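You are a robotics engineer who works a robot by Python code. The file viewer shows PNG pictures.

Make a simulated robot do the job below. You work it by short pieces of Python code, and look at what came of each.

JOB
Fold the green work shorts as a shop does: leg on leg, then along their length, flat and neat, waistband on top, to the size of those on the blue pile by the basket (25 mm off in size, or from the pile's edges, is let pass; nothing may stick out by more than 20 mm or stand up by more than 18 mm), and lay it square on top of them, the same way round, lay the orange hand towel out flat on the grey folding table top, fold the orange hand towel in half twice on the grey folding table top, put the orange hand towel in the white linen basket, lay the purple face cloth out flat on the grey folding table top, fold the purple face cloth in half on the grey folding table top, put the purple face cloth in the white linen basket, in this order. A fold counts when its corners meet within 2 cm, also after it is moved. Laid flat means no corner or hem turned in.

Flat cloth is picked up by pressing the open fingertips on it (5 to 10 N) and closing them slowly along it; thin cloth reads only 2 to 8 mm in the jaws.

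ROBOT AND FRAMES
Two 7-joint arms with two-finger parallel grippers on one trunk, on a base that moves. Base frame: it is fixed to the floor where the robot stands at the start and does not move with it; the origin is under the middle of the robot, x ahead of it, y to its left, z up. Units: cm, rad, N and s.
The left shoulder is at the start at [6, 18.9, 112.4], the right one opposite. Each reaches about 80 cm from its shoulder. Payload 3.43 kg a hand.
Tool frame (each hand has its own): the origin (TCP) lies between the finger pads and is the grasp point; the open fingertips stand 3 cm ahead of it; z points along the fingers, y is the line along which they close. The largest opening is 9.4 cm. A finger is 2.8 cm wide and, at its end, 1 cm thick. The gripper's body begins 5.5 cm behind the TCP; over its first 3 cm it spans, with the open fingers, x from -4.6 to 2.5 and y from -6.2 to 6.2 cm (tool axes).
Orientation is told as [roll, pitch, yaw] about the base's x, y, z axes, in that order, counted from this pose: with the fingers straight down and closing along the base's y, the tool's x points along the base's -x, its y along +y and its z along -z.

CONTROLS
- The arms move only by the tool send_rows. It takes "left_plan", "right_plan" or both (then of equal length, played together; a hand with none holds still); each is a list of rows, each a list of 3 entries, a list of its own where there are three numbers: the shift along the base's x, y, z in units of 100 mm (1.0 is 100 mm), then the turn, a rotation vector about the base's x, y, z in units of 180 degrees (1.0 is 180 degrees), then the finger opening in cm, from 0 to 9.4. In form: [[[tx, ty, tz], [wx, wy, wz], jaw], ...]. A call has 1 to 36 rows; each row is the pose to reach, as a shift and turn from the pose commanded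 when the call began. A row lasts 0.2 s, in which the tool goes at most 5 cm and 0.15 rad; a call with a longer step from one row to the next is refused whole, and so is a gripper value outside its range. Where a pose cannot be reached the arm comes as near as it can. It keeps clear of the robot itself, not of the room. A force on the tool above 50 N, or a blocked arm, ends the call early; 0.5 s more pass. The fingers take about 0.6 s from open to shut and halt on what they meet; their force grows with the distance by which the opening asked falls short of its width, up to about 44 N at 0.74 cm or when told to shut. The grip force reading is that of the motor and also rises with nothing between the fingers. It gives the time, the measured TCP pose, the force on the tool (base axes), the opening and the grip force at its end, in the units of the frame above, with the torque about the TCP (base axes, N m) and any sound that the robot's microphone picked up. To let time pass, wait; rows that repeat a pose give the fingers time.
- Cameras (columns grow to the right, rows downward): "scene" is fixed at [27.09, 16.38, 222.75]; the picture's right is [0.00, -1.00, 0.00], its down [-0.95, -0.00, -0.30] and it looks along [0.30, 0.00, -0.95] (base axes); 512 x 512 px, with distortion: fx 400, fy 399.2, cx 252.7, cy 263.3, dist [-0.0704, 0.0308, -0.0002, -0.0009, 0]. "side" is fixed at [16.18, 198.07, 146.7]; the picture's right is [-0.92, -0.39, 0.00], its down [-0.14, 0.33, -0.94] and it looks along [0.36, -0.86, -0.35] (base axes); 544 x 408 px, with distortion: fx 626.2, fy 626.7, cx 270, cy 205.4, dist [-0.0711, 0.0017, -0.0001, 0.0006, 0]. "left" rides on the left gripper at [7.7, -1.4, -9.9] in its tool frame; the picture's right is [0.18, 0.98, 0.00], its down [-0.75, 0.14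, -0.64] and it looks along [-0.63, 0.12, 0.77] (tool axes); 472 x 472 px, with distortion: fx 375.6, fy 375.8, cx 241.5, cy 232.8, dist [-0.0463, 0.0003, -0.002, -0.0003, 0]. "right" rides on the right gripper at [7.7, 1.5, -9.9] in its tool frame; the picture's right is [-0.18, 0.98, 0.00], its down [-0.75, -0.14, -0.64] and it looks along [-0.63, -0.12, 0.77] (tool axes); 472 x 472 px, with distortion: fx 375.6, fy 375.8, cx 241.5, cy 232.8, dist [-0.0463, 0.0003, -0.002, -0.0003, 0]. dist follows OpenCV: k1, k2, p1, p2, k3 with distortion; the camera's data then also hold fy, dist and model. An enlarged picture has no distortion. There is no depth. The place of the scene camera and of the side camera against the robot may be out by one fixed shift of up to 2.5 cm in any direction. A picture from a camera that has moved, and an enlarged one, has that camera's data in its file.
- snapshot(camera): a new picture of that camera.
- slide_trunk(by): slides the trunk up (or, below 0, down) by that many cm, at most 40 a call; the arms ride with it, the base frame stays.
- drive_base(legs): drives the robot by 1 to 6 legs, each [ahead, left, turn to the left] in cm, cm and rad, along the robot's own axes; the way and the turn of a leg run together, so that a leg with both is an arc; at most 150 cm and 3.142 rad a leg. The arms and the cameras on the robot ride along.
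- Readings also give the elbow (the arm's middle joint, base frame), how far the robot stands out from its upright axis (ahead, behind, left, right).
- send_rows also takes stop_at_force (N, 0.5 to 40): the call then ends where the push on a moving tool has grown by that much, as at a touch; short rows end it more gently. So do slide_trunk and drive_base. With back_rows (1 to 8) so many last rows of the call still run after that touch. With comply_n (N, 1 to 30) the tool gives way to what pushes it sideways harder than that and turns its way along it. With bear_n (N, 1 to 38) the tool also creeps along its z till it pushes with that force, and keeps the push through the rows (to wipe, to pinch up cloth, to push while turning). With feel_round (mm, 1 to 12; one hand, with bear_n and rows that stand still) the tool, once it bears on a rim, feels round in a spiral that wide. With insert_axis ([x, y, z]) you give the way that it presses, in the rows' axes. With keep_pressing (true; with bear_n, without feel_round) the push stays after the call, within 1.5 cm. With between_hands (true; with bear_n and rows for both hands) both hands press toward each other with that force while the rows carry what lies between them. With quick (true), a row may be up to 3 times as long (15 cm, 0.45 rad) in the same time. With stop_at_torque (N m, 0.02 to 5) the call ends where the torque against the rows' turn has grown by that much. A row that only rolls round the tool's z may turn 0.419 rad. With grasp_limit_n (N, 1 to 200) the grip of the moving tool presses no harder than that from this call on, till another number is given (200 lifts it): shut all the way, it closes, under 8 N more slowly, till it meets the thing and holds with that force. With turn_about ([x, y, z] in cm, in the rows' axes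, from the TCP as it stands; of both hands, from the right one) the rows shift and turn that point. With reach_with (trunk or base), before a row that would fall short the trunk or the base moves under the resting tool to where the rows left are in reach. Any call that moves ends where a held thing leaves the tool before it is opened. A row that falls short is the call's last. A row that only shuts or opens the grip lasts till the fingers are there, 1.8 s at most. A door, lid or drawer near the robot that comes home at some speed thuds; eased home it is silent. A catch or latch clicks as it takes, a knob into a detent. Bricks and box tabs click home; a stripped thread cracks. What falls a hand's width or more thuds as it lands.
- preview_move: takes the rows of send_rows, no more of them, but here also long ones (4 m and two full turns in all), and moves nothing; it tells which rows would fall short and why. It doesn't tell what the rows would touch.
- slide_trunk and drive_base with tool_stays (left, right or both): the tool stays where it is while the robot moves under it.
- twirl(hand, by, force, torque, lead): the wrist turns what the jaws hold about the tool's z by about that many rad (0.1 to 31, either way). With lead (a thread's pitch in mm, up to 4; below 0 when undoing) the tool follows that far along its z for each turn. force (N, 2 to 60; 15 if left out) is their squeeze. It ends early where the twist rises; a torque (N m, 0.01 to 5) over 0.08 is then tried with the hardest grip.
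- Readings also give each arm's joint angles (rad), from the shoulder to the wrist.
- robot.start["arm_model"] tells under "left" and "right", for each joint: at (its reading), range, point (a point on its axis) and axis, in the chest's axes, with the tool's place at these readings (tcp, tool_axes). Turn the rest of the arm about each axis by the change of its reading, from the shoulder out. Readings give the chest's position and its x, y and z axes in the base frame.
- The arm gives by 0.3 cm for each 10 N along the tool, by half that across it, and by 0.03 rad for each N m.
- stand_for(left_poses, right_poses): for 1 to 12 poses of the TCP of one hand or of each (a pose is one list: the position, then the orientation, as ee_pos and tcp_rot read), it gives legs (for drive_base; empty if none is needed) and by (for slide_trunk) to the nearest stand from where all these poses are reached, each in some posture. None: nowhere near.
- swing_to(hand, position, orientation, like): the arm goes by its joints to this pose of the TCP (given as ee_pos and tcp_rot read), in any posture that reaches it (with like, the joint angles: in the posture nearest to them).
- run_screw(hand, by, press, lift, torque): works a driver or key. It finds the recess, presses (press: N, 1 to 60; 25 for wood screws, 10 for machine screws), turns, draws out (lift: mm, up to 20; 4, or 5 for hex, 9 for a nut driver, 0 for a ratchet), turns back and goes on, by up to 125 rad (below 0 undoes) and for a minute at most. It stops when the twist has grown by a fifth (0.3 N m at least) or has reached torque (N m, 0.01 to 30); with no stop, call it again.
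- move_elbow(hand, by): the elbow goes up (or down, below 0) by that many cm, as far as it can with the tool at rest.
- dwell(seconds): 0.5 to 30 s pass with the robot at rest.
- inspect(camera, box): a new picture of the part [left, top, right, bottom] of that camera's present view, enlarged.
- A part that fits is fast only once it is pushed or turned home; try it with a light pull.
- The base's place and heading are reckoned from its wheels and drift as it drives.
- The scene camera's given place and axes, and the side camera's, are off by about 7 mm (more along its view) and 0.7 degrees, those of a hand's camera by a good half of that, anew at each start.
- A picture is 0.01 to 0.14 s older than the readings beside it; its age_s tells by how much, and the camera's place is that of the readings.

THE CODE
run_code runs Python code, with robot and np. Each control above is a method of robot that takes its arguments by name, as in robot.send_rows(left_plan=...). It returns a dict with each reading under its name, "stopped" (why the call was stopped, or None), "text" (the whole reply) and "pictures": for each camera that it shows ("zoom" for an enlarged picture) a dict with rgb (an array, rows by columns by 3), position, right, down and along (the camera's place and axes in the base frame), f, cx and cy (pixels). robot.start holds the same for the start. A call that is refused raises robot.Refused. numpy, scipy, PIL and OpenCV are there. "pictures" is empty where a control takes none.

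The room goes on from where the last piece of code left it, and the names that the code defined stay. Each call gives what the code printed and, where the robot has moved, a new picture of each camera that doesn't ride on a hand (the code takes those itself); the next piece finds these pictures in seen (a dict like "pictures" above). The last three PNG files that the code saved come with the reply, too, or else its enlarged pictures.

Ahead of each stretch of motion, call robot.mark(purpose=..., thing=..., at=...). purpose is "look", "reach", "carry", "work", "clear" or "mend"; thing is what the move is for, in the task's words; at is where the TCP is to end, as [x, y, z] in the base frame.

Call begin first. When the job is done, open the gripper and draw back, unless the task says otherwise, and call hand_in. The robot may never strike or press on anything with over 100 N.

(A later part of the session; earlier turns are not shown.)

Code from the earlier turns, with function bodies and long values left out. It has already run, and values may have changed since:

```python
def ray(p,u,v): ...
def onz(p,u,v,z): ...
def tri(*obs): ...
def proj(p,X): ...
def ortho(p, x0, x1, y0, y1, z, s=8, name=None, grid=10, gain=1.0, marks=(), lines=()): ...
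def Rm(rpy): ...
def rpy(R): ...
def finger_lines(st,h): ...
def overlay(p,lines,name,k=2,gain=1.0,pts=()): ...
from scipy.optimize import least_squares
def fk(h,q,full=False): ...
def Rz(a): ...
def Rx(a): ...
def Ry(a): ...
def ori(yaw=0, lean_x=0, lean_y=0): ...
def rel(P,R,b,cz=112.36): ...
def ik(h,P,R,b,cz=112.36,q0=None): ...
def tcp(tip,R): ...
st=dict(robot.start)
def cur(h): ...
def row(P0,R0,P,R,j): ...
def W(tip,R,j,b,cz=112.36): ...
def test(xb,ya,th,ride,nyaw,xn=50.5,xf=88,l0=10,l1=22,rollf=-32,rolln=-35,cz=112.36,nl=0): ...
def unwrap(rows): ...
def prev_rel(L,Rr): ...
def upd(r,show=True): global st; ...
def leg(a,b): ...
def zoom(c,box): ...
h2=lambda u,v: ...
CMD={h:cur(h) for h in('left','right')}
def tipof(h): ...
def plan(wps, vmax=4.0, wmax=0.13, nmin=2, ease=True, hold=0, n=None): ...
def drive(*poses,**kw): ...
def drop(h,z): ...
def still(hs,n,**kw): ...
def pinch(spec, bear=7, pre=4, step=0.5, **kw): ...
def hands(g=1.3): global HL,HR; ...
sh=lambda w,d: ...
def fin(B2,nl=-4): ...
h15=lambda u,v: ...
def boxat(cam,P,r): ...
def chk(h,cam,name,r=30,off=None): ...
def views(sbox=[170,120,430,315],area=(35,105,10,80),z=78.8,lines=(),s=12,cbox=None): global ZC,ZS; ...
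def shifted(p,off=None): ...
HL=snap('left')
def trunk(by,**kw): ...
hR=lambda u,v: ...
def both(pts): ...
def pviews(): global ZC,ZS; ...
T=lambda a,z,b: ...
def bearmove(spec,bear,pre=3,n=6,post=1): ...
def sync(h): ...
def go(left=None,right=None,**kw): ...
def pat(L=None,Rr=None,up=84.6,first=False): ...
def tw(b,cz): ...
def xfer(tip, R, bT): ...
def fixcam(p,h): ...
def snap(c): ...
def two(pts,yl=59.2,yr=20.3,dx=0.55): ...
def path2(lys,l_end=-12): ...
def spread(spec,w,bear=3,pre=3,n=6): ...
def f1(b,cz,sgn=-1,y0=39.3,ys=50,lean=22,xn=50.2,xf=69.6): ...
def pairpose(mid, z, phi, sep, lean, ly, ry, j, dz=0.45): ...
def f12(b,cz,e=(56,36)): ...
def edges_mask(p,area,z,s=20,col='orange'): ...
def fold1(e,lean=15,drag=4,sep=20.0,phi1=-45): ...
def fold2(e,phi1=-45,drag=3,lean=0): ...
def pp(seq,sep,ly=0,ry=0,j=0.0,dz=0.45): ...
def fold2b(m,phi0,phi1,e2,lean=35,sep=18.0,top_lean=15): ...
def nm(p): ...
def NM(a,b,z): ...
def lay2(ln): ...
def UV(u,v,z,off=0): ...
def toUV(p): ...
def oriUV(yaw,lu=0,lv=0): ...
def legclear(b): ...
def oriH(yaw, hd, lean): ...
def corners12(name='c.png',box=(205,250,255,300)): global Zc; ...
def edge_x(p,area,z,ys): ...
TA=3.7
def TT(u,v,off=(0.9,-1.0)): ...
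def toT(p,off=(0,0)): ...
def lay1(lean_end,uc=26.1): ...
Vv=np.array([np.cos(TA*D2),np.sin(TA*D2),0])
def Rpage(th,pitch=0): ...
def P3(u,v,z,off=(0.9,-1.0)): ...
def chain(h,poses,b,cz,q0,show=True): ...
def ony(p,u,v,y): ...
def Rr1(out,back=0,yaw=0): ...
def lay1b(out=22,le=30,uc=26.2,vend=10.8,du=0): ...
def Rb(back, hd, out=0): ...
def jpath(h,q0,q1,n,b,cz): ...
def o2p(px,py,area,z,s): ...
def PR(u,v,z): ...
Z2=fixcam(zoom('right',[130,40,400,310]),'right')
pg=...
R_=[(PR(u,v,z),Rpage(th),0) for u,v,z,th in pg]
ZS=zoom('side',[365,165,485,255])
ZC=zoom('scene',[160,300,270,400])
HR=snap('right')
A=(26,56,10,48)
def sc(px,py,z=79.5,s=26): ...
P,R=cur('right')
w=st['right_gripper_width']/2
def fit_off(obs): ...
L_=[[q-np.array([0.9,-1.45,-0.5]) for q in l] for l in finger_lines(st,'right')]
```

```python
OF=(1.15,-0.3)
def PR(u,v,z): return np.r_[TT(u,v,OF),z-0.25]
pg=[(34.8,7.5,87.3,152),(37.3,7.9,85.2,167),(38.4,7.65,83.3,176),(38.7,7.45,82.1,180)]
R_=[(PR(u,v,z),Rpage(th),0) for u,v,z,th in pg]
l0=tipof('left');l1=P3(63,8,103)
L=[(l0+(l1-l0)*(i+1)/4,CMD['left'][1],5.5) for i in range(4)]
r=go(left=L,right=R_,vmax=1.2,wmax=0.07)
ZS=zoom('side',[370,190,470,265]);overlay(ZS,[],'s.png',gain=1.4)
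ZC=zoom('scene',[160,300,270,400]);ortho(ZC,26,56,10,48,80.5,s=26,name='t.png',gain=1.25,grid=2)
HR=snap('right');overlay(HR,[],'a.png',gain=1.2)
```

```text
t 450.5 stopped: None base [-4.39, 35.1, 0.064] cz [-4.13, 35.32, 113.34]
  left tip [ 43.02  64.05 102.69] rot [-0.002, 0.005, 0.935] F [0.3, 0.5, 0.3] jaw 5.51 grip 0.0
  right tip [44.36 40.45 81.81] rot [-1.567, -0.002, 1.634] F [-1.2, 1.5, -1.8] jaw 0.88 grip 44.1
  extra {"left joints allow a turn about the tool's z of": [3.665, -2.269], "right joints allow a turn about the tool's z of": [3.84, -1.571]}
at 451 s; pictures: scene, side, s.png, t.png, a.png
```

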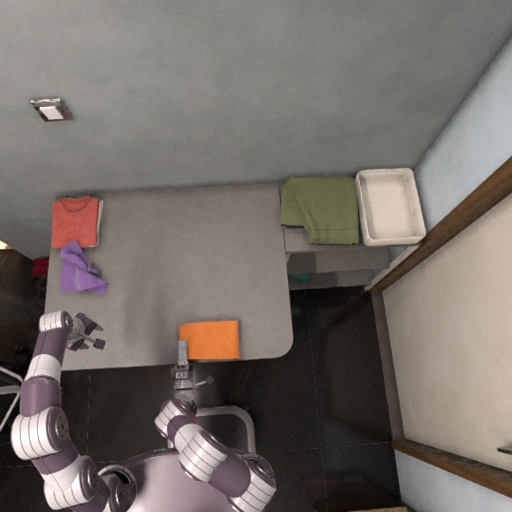

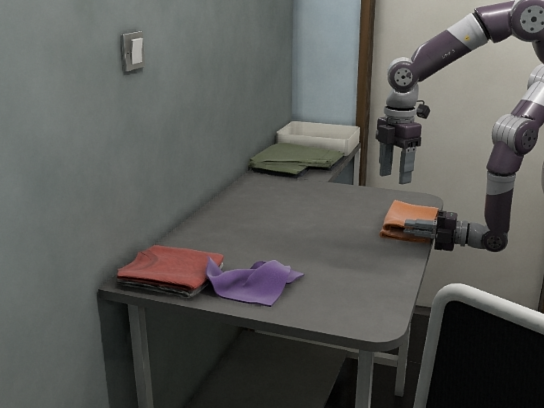

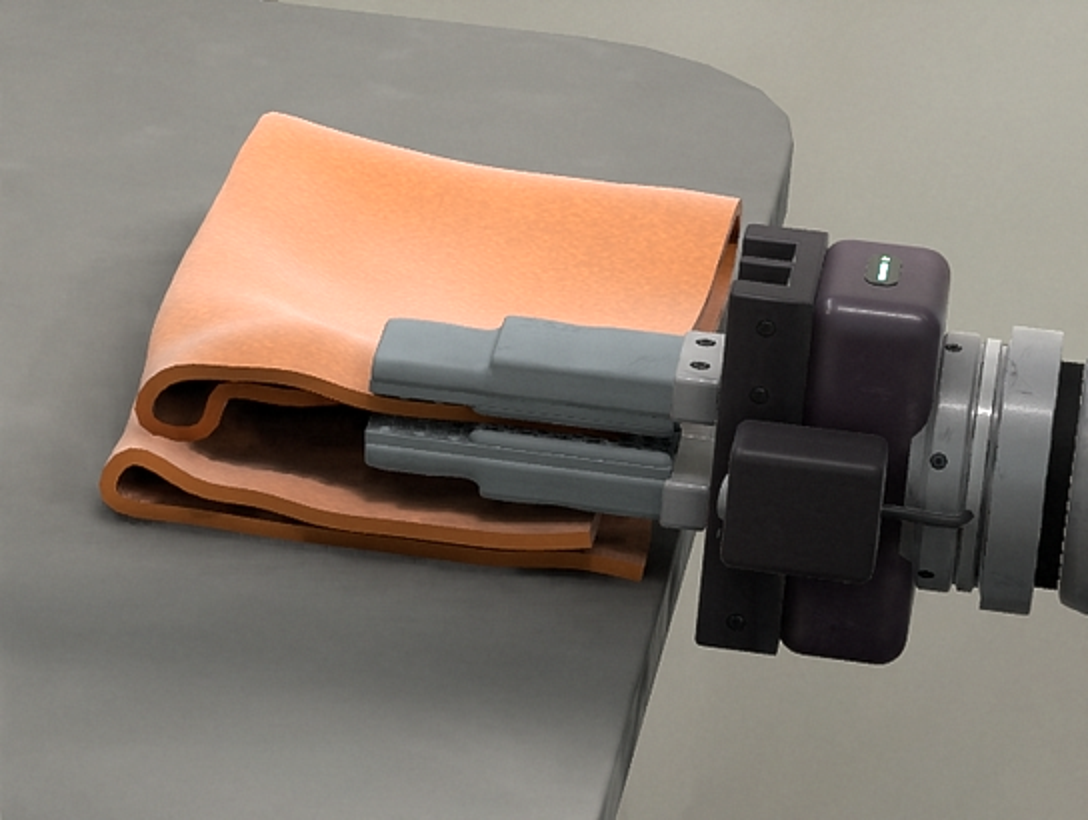

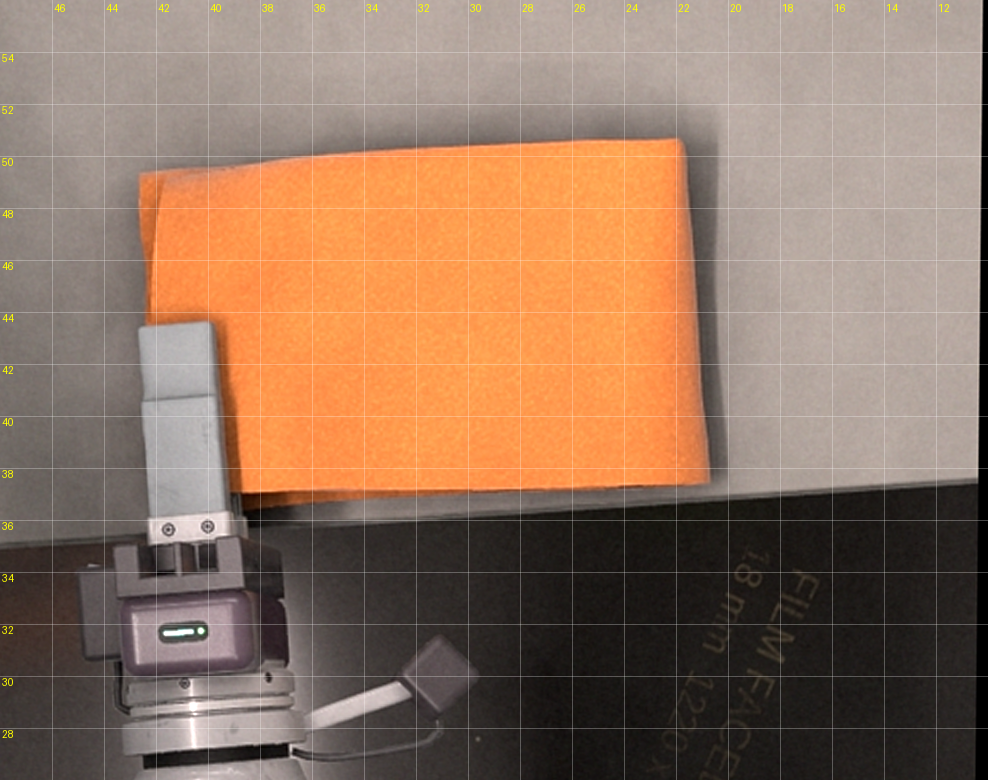

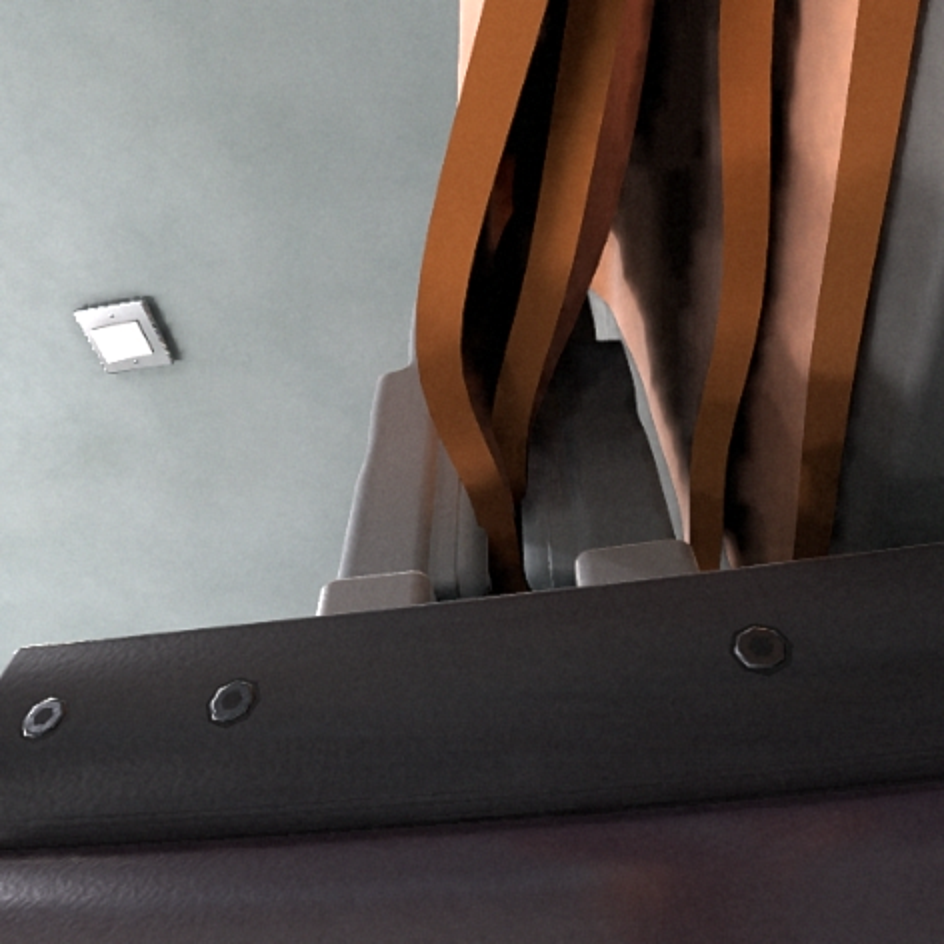

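```python
robot.mark(purpose='clear',thing='orange hand towel',at=list(tcp(PR(44,5,83.5),Rpage(180))))
r=go(right=[(PR(38.7,7.45,82.95),Rpage(180),2.5)],n=3,ease=False)
r=go(right=[(PR(41.5,7.45,83.05),Rpage(180),2.5),(PR(44.5,6,83.3),Rpage(180),2.5)],vmax=2.0,ease=False)
ZS=zoom('side',[370,190,470,265]);overlay(ZS,[],'s.png',gain=1.4)
ZC=zoom('scene',[160,300,270,400]);ortho(ZC,26,56,10,48,79.7,s=26,name='t.png',gain=1.25,grid=2)
HR=snap('right');overlay(HR,[],'a.png',gain=1.2)
```

```text
t 451.6 stopped: None base [-4.39, 35.1, 0.064] cz [-4.12, 35.33, 113.34]
  left tip [ 43.05  64.04 102.71] rot [-0.002, 0.005, 0.935] F [-0.1, 0.5, 0.3] jaw 5.51 grip 0.0
  right tip [44.4  40.42 82.57] rot [-1.571, 0.0, 1.635] F [-0.6, 1.8, -1.6] jaw 2.5 grip 0.1
  extra {"right joints allow a turn about the tool's z of": [4.712, -1.571]}
t 452.9 stopped: None base [-4.39, 35.1, 0.064] cz [-4.17, 35.34, 113.33]
  left tip [ 43.04  64.05 102.72] rot [-0.002, 0.005, 0.935] F [0.0, 0.2, 0.3] jaw 5.51 grip 0.0
  right tip [42.54 46.15 82.91] rot [-1.569, -0.002, 1.635] F [-0.8, 1.8, -1.6] jaw 2.47 grip 0.0
  extra {"right joints allow a turn about the tool's z of": [2.967, -1.396]}
at 453 s; pictures: scene, side, s.png, t.png, a.png
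```

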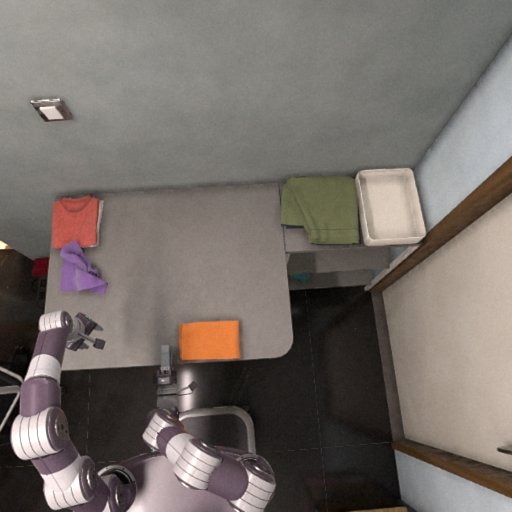

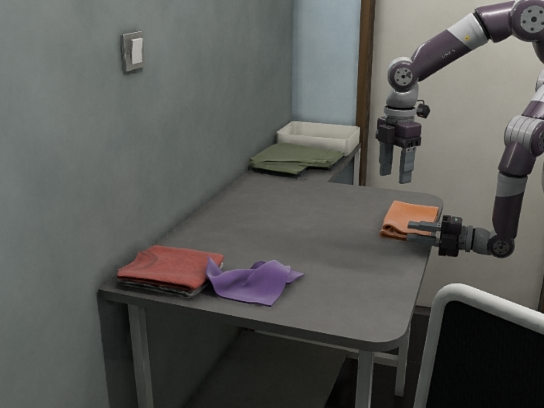

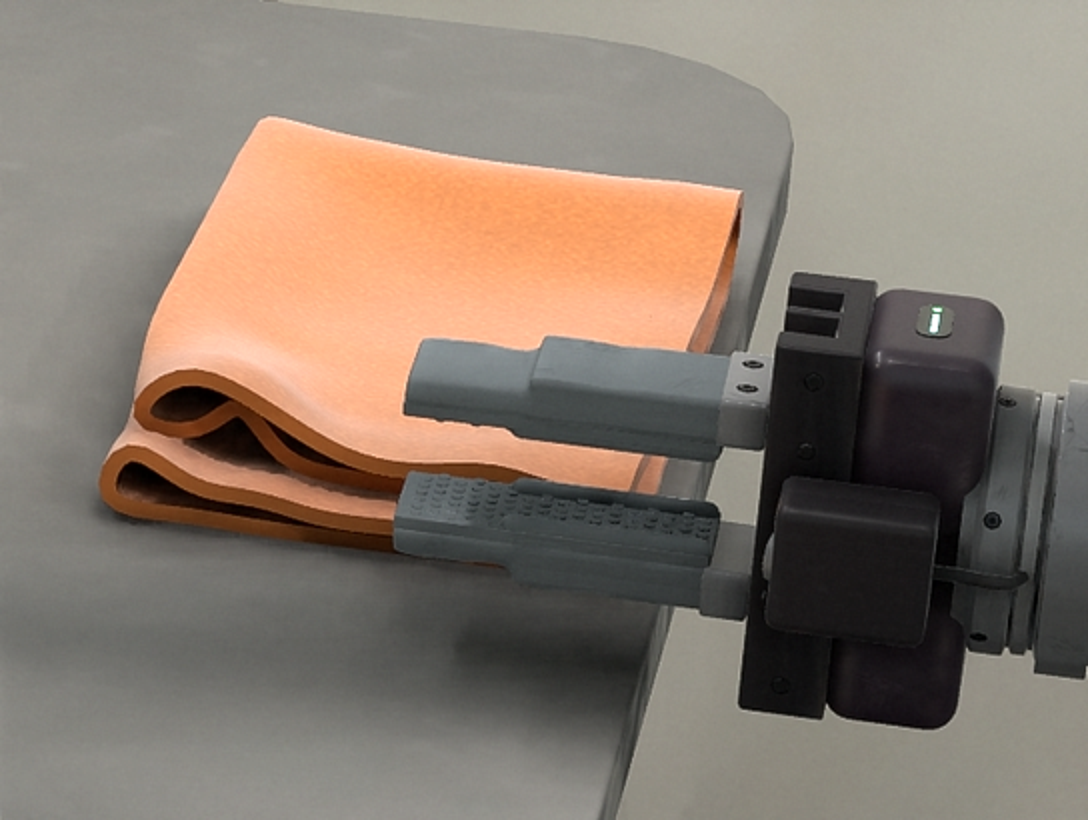

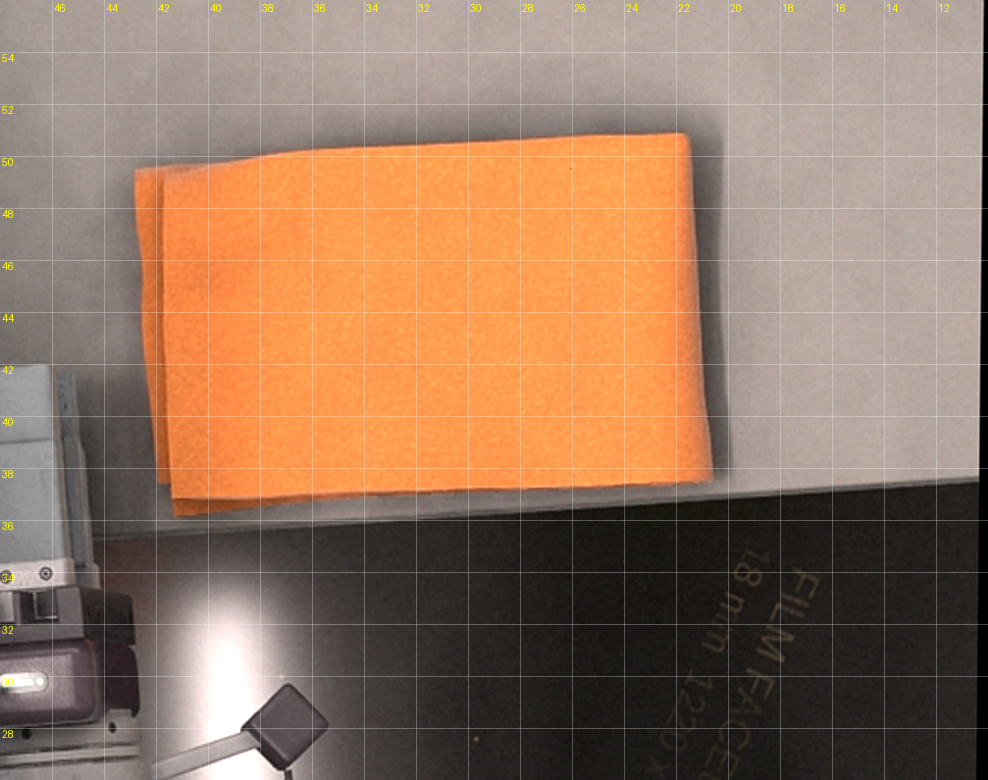

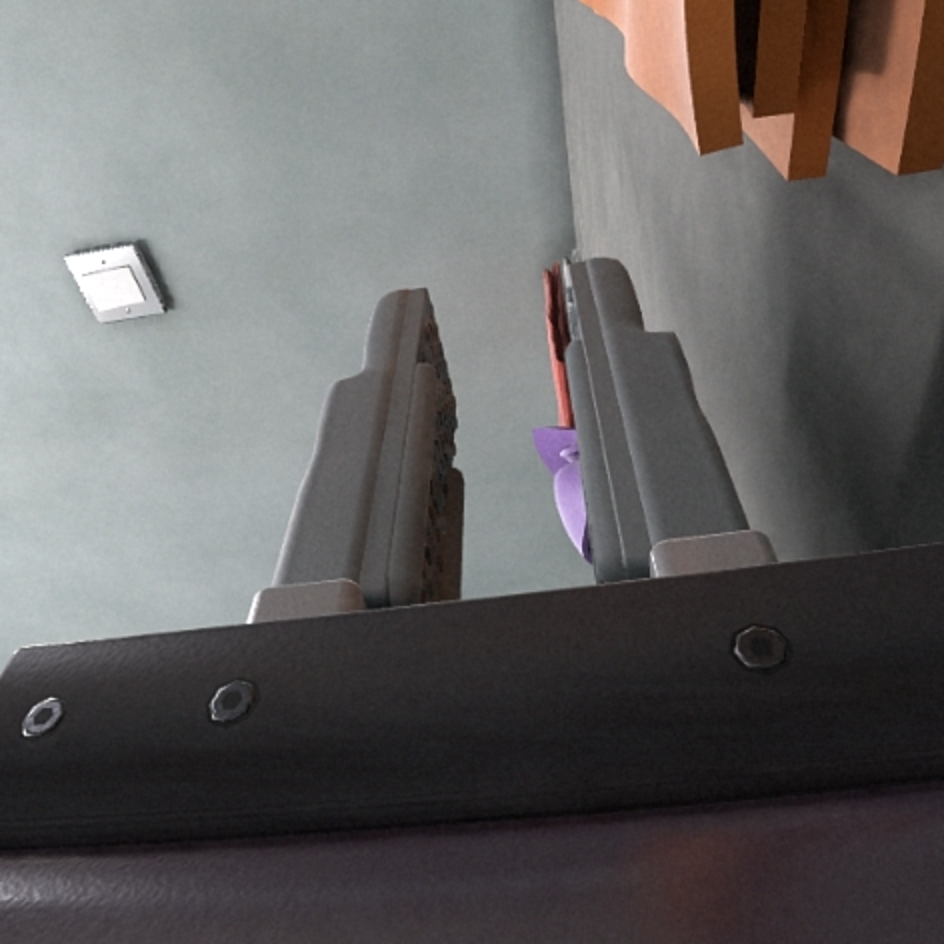

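```python
Z2=fixcam(zoom('right',[320,0,472,130]),'right');overlay(Z2,[],'a.png',gain=1.3)
Z3=zoom('scene',[168,340,198,370]);overlay(Z3,[],'t.png',gain=1.25)
Z4=zoom('side',[415,220,445,245]);overlay(Z4,[],'s.png',gain=1.4)
```

```text
at 453 s; pictures: a.png, t.png, s.png
```

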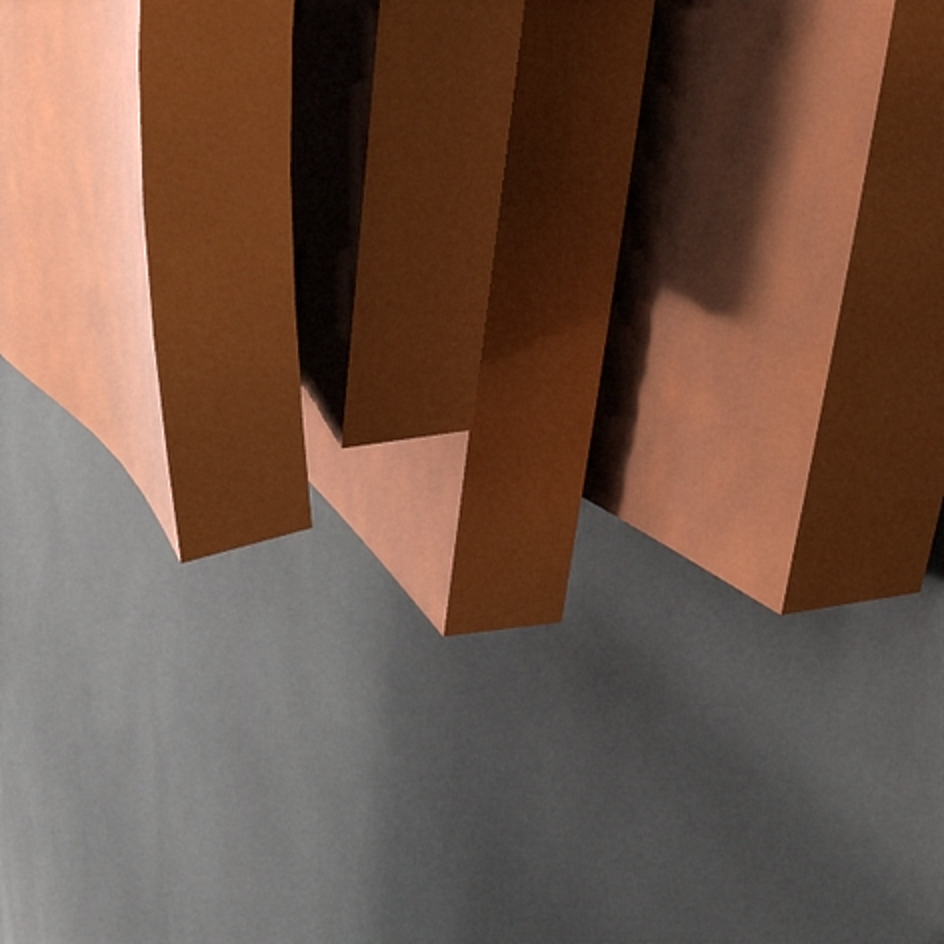

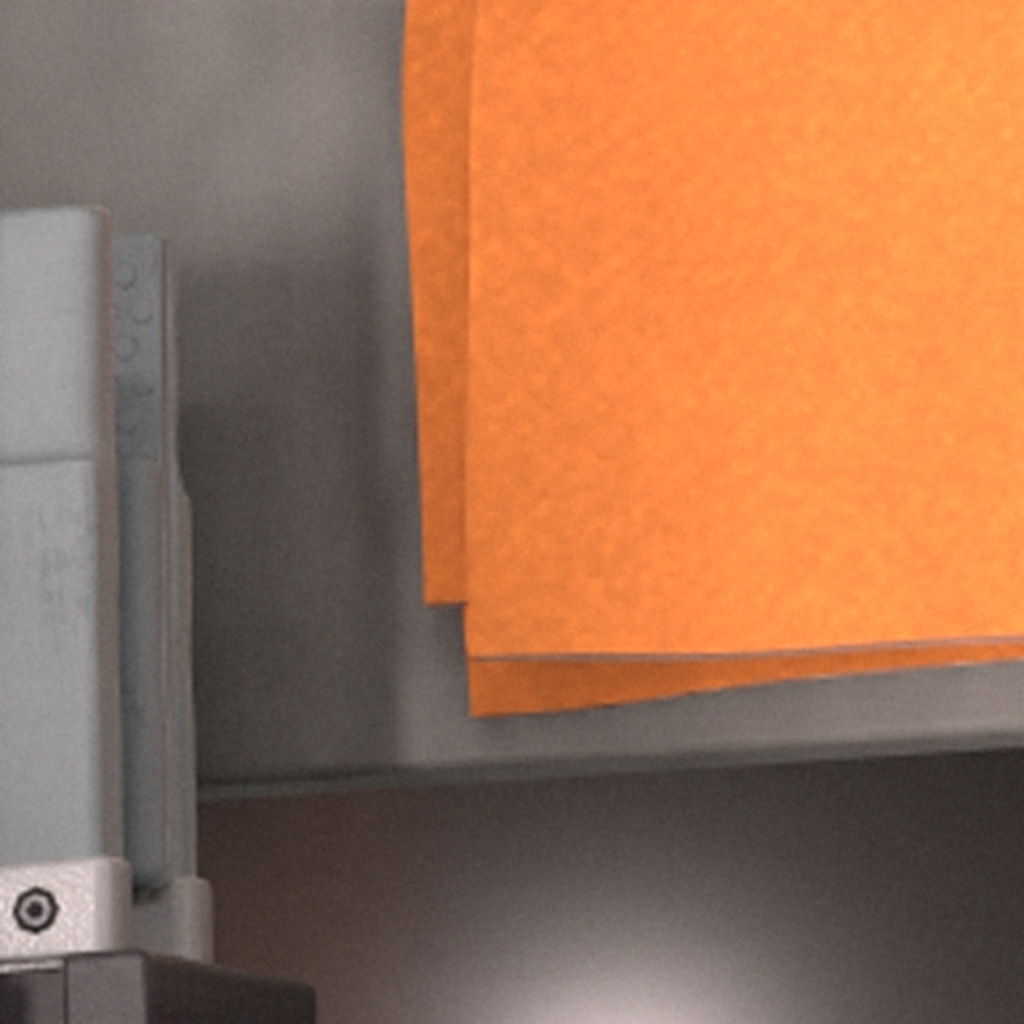

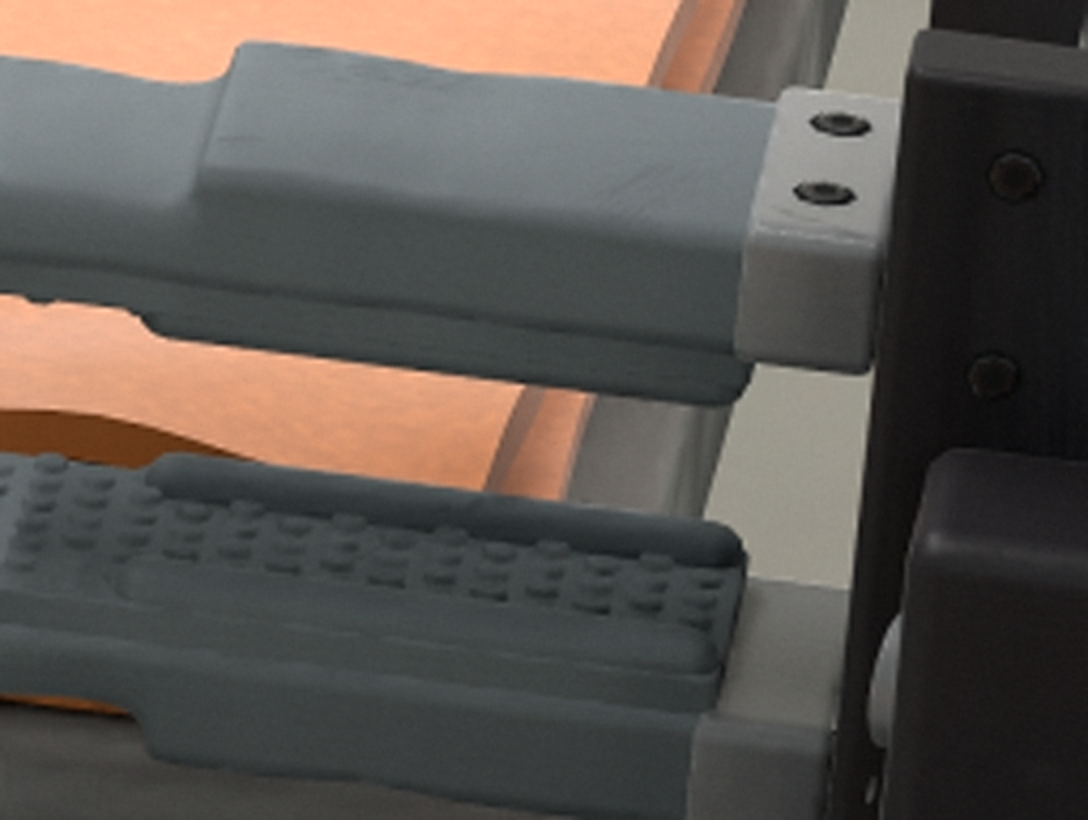

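```python
def ray(p,u,v):
    d=np.array(p['along'])+np.array(p['right'])*(u-p['cx'])/p['f']+np.array(p['down'])*(v-p['cy'])/p['f'];return np.array(p['position']),d
def onv(p,u,v,vv,off):
    o,d=ray(p,u,v);o=o-np.array(off);t=(vv-toT(o)[1])/(d@Vv);X=o+t*d;return np.r_[toT(X),X[2]]
cs={}
for k,(u,v,vv) in dict(A2=(246,545,1.1),B2=(407,439,1.55),B1=(503,629,1.8),A1=(851,603,0.5)).items():
    cs[k]=onv(Z2,u/2,v/2,vv,(1.15,-0.3,-0.25));print(k,cs[k])
import itertools
for a,b in itertools.combinations(cs,2): print(a,b,round(np.linalg.norm(cs[a][:2]-cs[b][:2]),2),round(np.linalg.norm(cs[a]-cs[b]),2))
for k,(u,v,z) in dict(A2=(468,657,80.4),B1=(425,603,79.4),A1=(471,717,78.75)).items(): print(k,toT(onz(Z3,u/2,v/2,z)))
```

```text
A2 [39.79  1.1  80.28]
B2 [39.68  1.55 79.6 ]
B1 [40.56  1.8  79.11]
A1 [40.15  0.5  78.44]
A2 B2 0.46 0.82
A2 B1 1.04 1.57
A2 A1 0.7 1.97
B2 B1 0.91 1.03
B2 A1 1.15 1.63
B1 A1 1.36 1.52
A2 [39.53  1.  ]
B1 [40.2   1.73]
A1 [39.78  0.44]
at 453 s; pictures: none, as the robot has not moved
```

```python
OL_=(0.9,-0.8)
def PL(u,v,z): return np.r_[TT(u,v,OL_),z-0.4]
r0=tipof('right')
R_=[(PR(42,-1,86),Rpage(165),3),(PR(34,-6,87),Rpage(120),4),(PR(24,-8,85),Rpage(65),5.5),(PR(17,-8,82),Rpage(0),7)]
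L=[(PL(60,8,102),ori(48),6),(PL(52,8,99),ori(35),7),(PL(41,7.5,94),ori(18),8),(PL(30.3,7.3,88),ori(TA),8)]
turn=[(30.3,7.3,0),(32,10.6,25),(34,12.0,55),(35.5,9.8,82),(36,5.8,90)]
L2=[(PL(u,v,80),ori(TA+a),8) for u,v,a in turn]
bb=tuple(st['robot x, y, heading']);cz=st['chest position'][2]
go(left=L,right=R_,dry=True)
print(prev_rel([W(*w,bb,cz) for w in L+L2],[W(*w,bb,cz) for w in R_+[R_[-1]]*len(L2)]))
```

```text
PREVIEW 28 rows: right hand would fall short: row 3, 4, 5, 6, 7, 8, 9, 10, 11, 12, 13, 14, 15, 16, 17, 18, 19, 20, 21, 22, 23, 24, 25, 26, 27, 28 (row 3: the arm would meet the robot's body; short by 2.9 cm and 0.122 rad; no clear posture reaches the last pose from here; it does with the base 7.1 cm ahead and 7.1 to the left; it does with the tool turned by [-0.017, 0.192, 0.192] rad about the base axes; with reach_with the robot looks for a place from which the rows are in reach)
right hand would fall short: row 1, 2, 3, 4, 5, 6, 7, 8, 9 (row 1: the arm would meet the robot's body; short by 2.0 cm and 0.07 rad; no clear posture reaches the last pose from here; it does with the base 7.1 cm ahead and 7.1 to the left; it does with the tool turned by [-0.017, 0.192, 0.192] rad about the base axes; with reach_with the robot looks for a place from which the rows are in reach)
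at 453 s; pictures: scene, side
```

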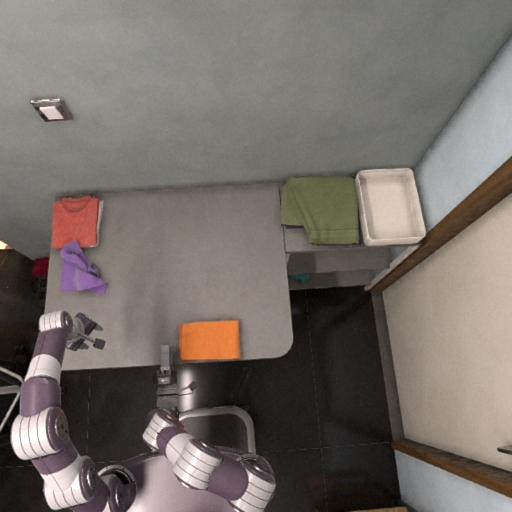

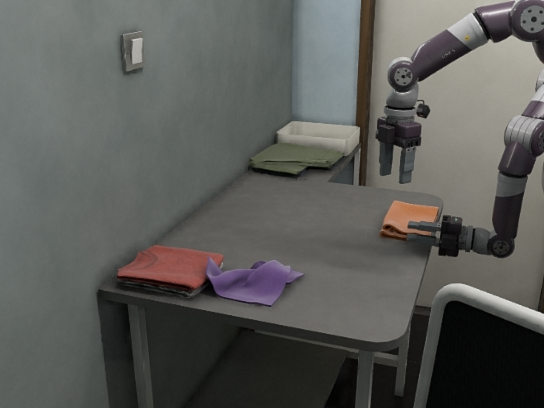

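```python
base_path=[(PR(40,6,89),Rpage(165),3),(PR(33,6,92),Rpage(130),4),(PR(26,6,92),Rpage(95),5),(PR(18,5,91),Rpage(60,5),6),(PR(11,2,88),Rpage(25,12),7),(PR(7,-3,84),Rpage(0,20),7)]
for czz in(113.3,123):
  for tilt in(20,30):
    out=[]
    for u in(10,15,20,25,30,35):
        path=base_path+[(PR(7+(u-7)*k/3,-6,82),Rpage(0,tilt),7) for k in(1,2,3)]+[(PR(u,-0.5,79.5),Rpage(0,tilt),7)]
        t=prev_rel([W(PL(60,8,102+czz-113.3),ori(48),6,bb,czz)]*len(path),[W(*w,bb,czz) for w in path])
        out.append((u,'ok' if 'every row' in t else t[:110]))
    print(czz,tilt);[print('   ',o) for o in out]
```

```text
113.3 20
    (10, 'ok')
    (15, "right hand would fall short: row 9, 10 (row 9: the arm would meet the robot's body; short by 2.9 cm and 0.0 ra")
    (20, "right hand would fall short: row 8, 9, 10 (row 8: the arm would meet the robot's body; short by 3.5 cm and 0.0")
    (25, "right hand would fall short: row 7, 8, 9, 10 (row 7: the arm would meet the robot's body; short by 1.2 cm and ")
    (30, "right hand would fall short: row 7, 8, 9, 10 (row 7: the arm would meet the robot's body; short by 3.3 cm and ")
    (35, "right hand would fall short: row 7, 8, 9, 10 (row 7: the arm would meet the robot's body; short by 5.1 cm and ")
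113.3 30
    (10, 'ok')
    (15, "right hand would fall short: row 8, 9, 10 (row 8: the arm would meet the robot's body; short by 1.8 cm and 0.0")
    (20, "right hand would fall short: row 7, 8, 9, 10 (row 7: the arm would meet the robot's body; short by 0.9 cm and ")
    (25, "right hand would fall short: row 7, 8, 9, 10 (row 7: the arm would meet the robot's body; short by 2.6 cm and ")
    (30, "right hand would fall short: row 7, 8, 9, 10 (row 7: the arm would meet the robot's body; short by 4.1 cm and ")
    (35, "right hand would fall short: row 7, 8, 9, 10 (row 7: the arm would meet the robot's body; short by 5.7 cm and ")
123 20
    (10, 'ok')
    (15, 'ok')
    (20, 'ok')
    (25, 'ok')
    (30, "right hand would fall short: row 9 (row 9: the arm would meet the robot's body; short by 3.8 cm and 0.0 rad; a")
    (35, "right hand would fall short: row 9, 10 (row 9: the arm would meet the robot's body; short by 9.2 cm and 0.0 ra")
123 30
    (10, 'ok')
    (15, 'ok')
    (20, 'ok')
    (25, 'ok')
    (30, "right hand would fall short: row 9 (row 9: the arm would meet the robot's body; short by 1.7 cm and 0.0 rad; a")
    (35, "right hand would fall short: row 9 (row 9: the arm would meet the robot's body; short by 7.0 cm and 0.0 rad; a")
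at 453 s; pictures: scene, side
```

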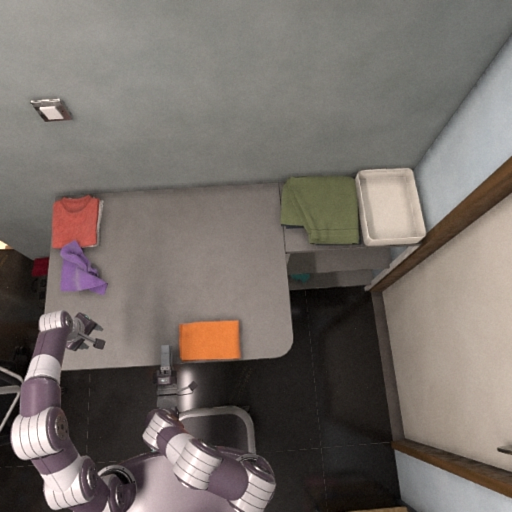

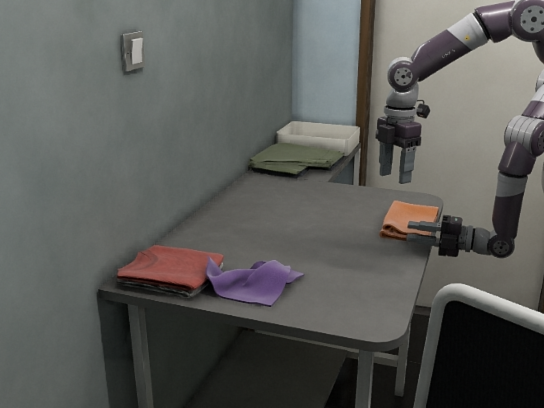

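```python
czz=cz+10
R_=[(PR(38,6,93.3),Rpage(155),3),(PR(30,6,93),Rpage(115),4),(PR(21,5,92),Rpage(72,5),5),(PR(12,1,89),Rpage(30,12),6),(PR(7,-5,84),Rpage(0,20),7)]
L=[(PL(60,8,110),ori(50),6),(PL(56,8,106),ori(42),6.5),(PL(49,8,101),ori(30),7),(PL(40,7.5,95),ori(16),8),(PL(30.3,7.3,88),ori(TA),8)]
turn=[(30.3,7.3,0),(30,10.6,25),(29,12.0,55),(27.6,9.8,82),(27,5.8,90)]
L2=[(PL(u,v,80),ori(TA+a),8) for u,v,a in turn]
print(prev_rel([W(*w,bb,czz) for w in L+L2],[W(*w,bb,czz) for w in R_+[R_[-1]]*len(L2)]))
```

```text
every row is in reach
at 453 s; pictures: scene, side
```

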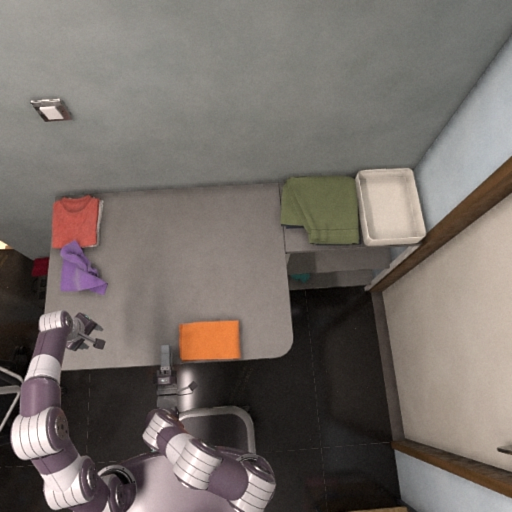

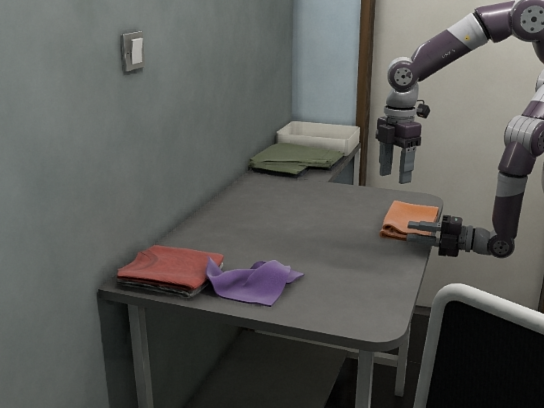

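```python
robot.mark(purpose='reach',thing='orange hand towel',at=list(PL(30.3,7.3,83)))
r=trunk(10)
r=go(left=L,right=R_)
hands()
ZS=zoom('side',[365,170,485,260]);L_=[[q-np.array([0.9,-0.8,-0.4]) for q in l] for l in finger_lines(st,'left')];overlay(ZS,L_,'s.png',gain=1.4)
ZC=zoom('scene',[160,300,270,400]);overlay(ZC,L_,'t.png',gain=1.2)
overlay(HL,drop('left',80.2),'a.png',gain=1.3)
```

```text
t 454.5 stopped: None base [-4.39, 35.1, 0.064] cz [-4.11, 35.36, 123.13]
  left tip [ 43.08  64.09 112.68] rot [-0.002, 0.005, 0.935] F [0.1, 0.4, 0.2] jaw 5.51 grip 0.0
  right tip [42.53 46.16 92.84] rot [-1.569, 0.0, 1.635] F [-1.1, 1.7, -1.5] jaw 2.47 grip 0.1
t 461.5 stopped: None base [-4.39, 35.1, 0.064] cz [-4.11, 35.05, 123.1]
  left tip [44.57 31.63 87.69] rot [0.0, -0.002, 0.066] F [0.3, 0.6, 0.3] jaw 8.06 grip 0.0
  right tip [34.01  8.03 83.82] rot [1.216, -0.002, -1.506] F [-0.5, 0.9, -1.3] jaw 7.07 grip 0.1
  extra {"left joints allow a turn about the tool's z of": [3.491, -2.443], "right joints allow a turn about the tool's z of": [1.92, -4.189]}
at 461 s; pictures: scene, side, s.png, t.png, a.png
```

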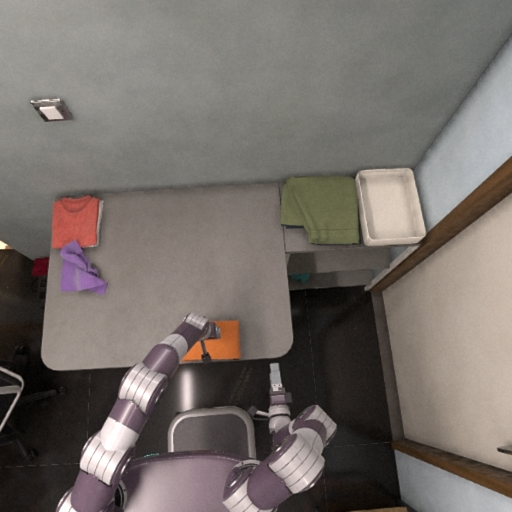

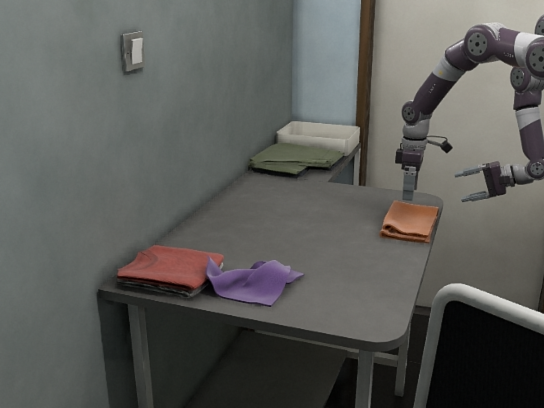

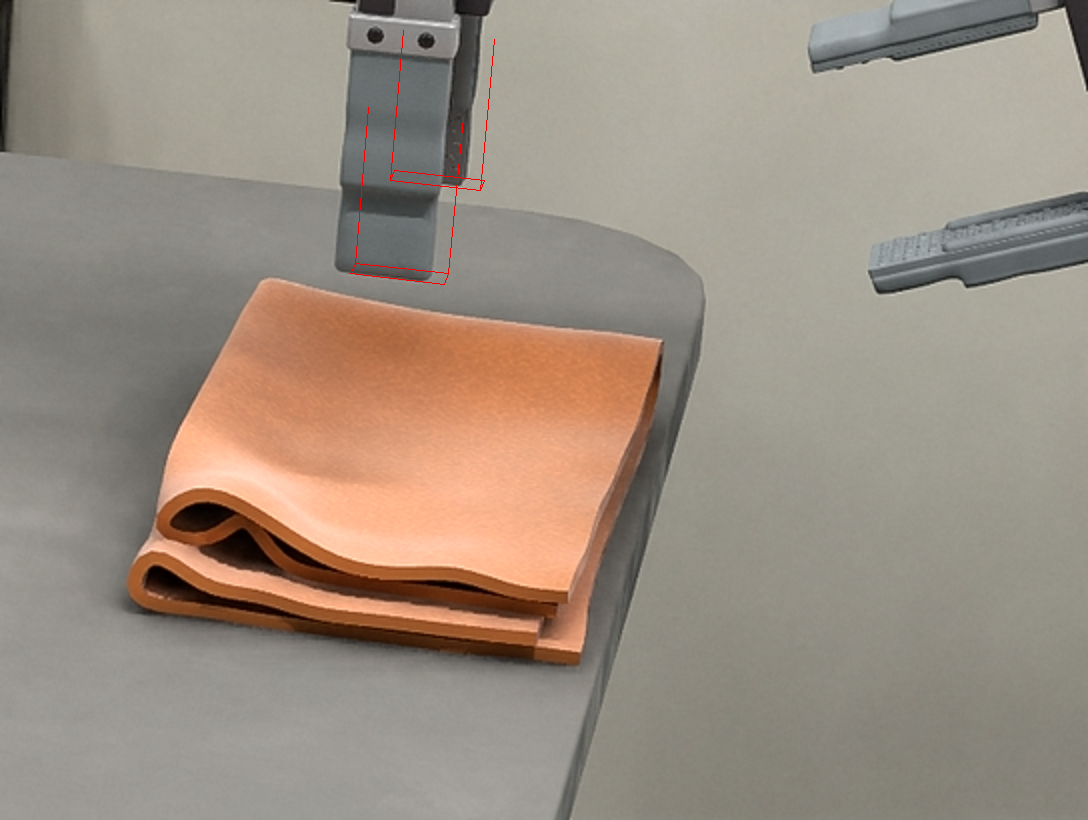

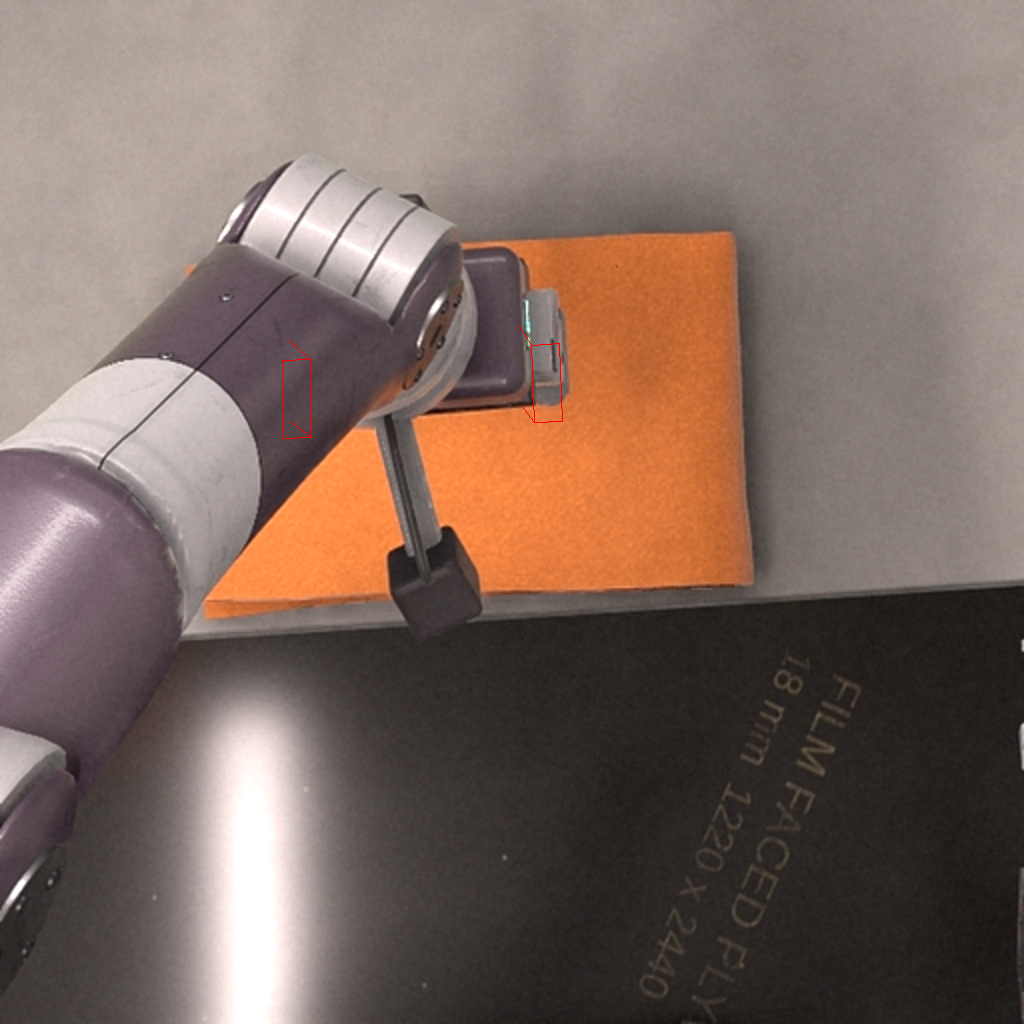

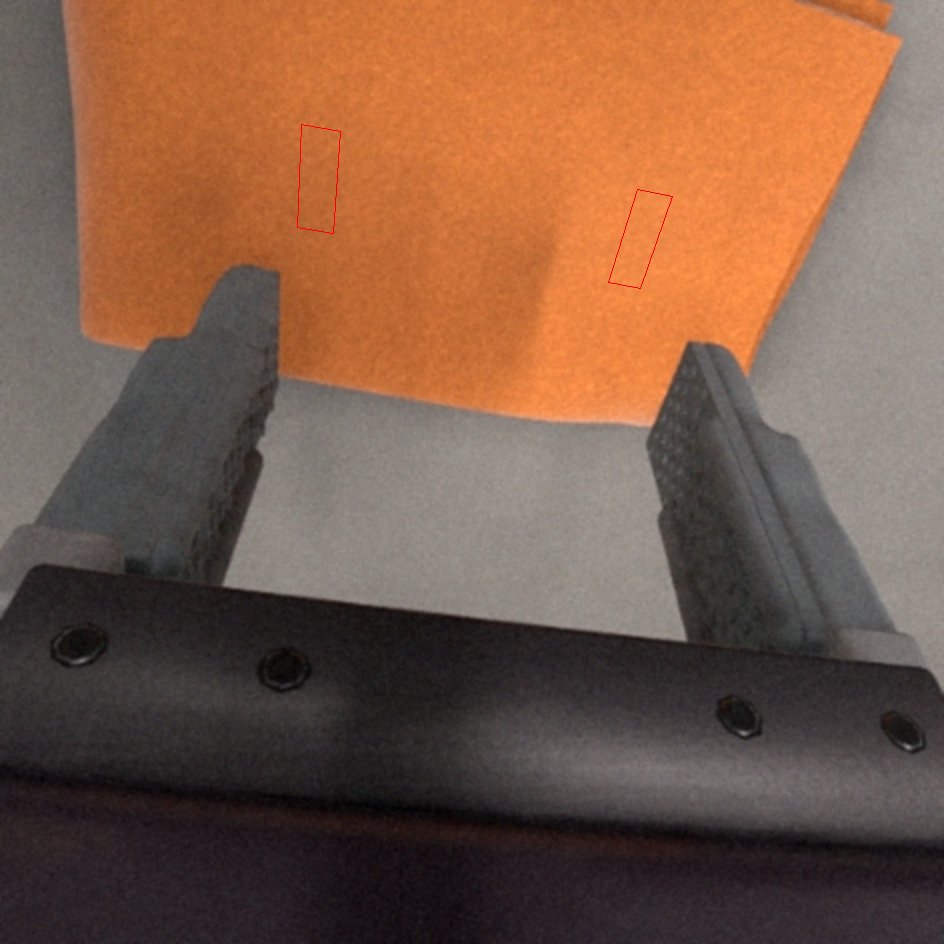

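```python
OL_=(0.3,-0.6)
robot.mark(purpose='work',thing='orange hand towel',at=list(PL(27,6,83.2)))
r=go(left=[(PL(30.1,6.7,83),ori(TA),8),(PL(30.1,6.7,80.75),ori(TA),8)],vmax=2.2)
r=still(['left'],5,bear_n=4)
zt=(CMD['left'][0]+3*CMD['left'][1][:,2])[2]+0.4;print(zt)
turn=[(29.9,10.2,25),(29,11.8,55),(27.6,9.8,82),(27,6.0,90)]
r=go(left=[(PL(u,v,zt),ori(TA+a),8) for u,v,a in turn],vmax=1.0,wmax=0.075,bear_n=4)
ZS=zoom('side',[355,170,475,260]);overlay(ZS,[],'s.png',gain=1.4)
ZC=zoom('scene',[160,290,280,400]);ortho(ZC,26,60,10,48,79.7,s=26,name='t.png',gain=1.25,grid=2)
HL=snap('left');overlay(HL,[],'a.png',gain=1.3)
```

```text
t 462.7 stopped: None base [-4.39, 35.1, 0.064] cz [-4.11, 35.03, 123.11]
  left tip [43.38 31.62 80.45] rot [0.0, -0.002, 0.066] F [-0.1, 0.6, 0.0] jaw 8.06 grip 0.1
  right tip [33.99  8.   83.81] rot [1.216, -0.002, -1.506] F [-0.6, 1.0, -1.3] jaw 7.07 grip 0.0
  extra {"left joints allow a turn about the tool's z of": [3.491, -2.443]}
t 464.0 stopped: None base [-4.39, 35.1, 0.064] cz [-4.11, 35.04, 123.11]
  left tip [43.32 31.57 79.78] rot [0.0, -0.002, 0.066] F [0.3, 1.0, 0.9] jaw 8.06 grip 0.1
  right tip [34.    8.01 83.81] rot [1.216, -0.002, -1.506] F [-0.5, 1.0, -1.2] jaw 7.07 grip 0.2
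  extra {'left_mean force': [0.28, 0.33, 0.34], 'right_mean force': [-0.57, 0.98, -1.29], "left joints allow a turn about the tool's z of": [3.491, -2.443]}
80.180005999998
t 469.8 stopped: None base [-4.39, 35.1, 0.064] cz [-4.15, 35.03, 123.11]
  left tip [42.96 28.36 79.41] rot [-0.005, 0.0, 1.637] F [1.4, 1.1, 3.9] jaw 8.03 grip 0.1
  right tip [33.99  8.01 83.82] rot [1.216, -0.002, -1.506] F [-0.7, 1.0, -1.5] jaw 7.07 grip 0.0
  extra {"left joints allow a turn about the tool's z of": [5.061, -0.698]}
at 470 s; pictures: scene, side, s.png, t.png, a.png
```

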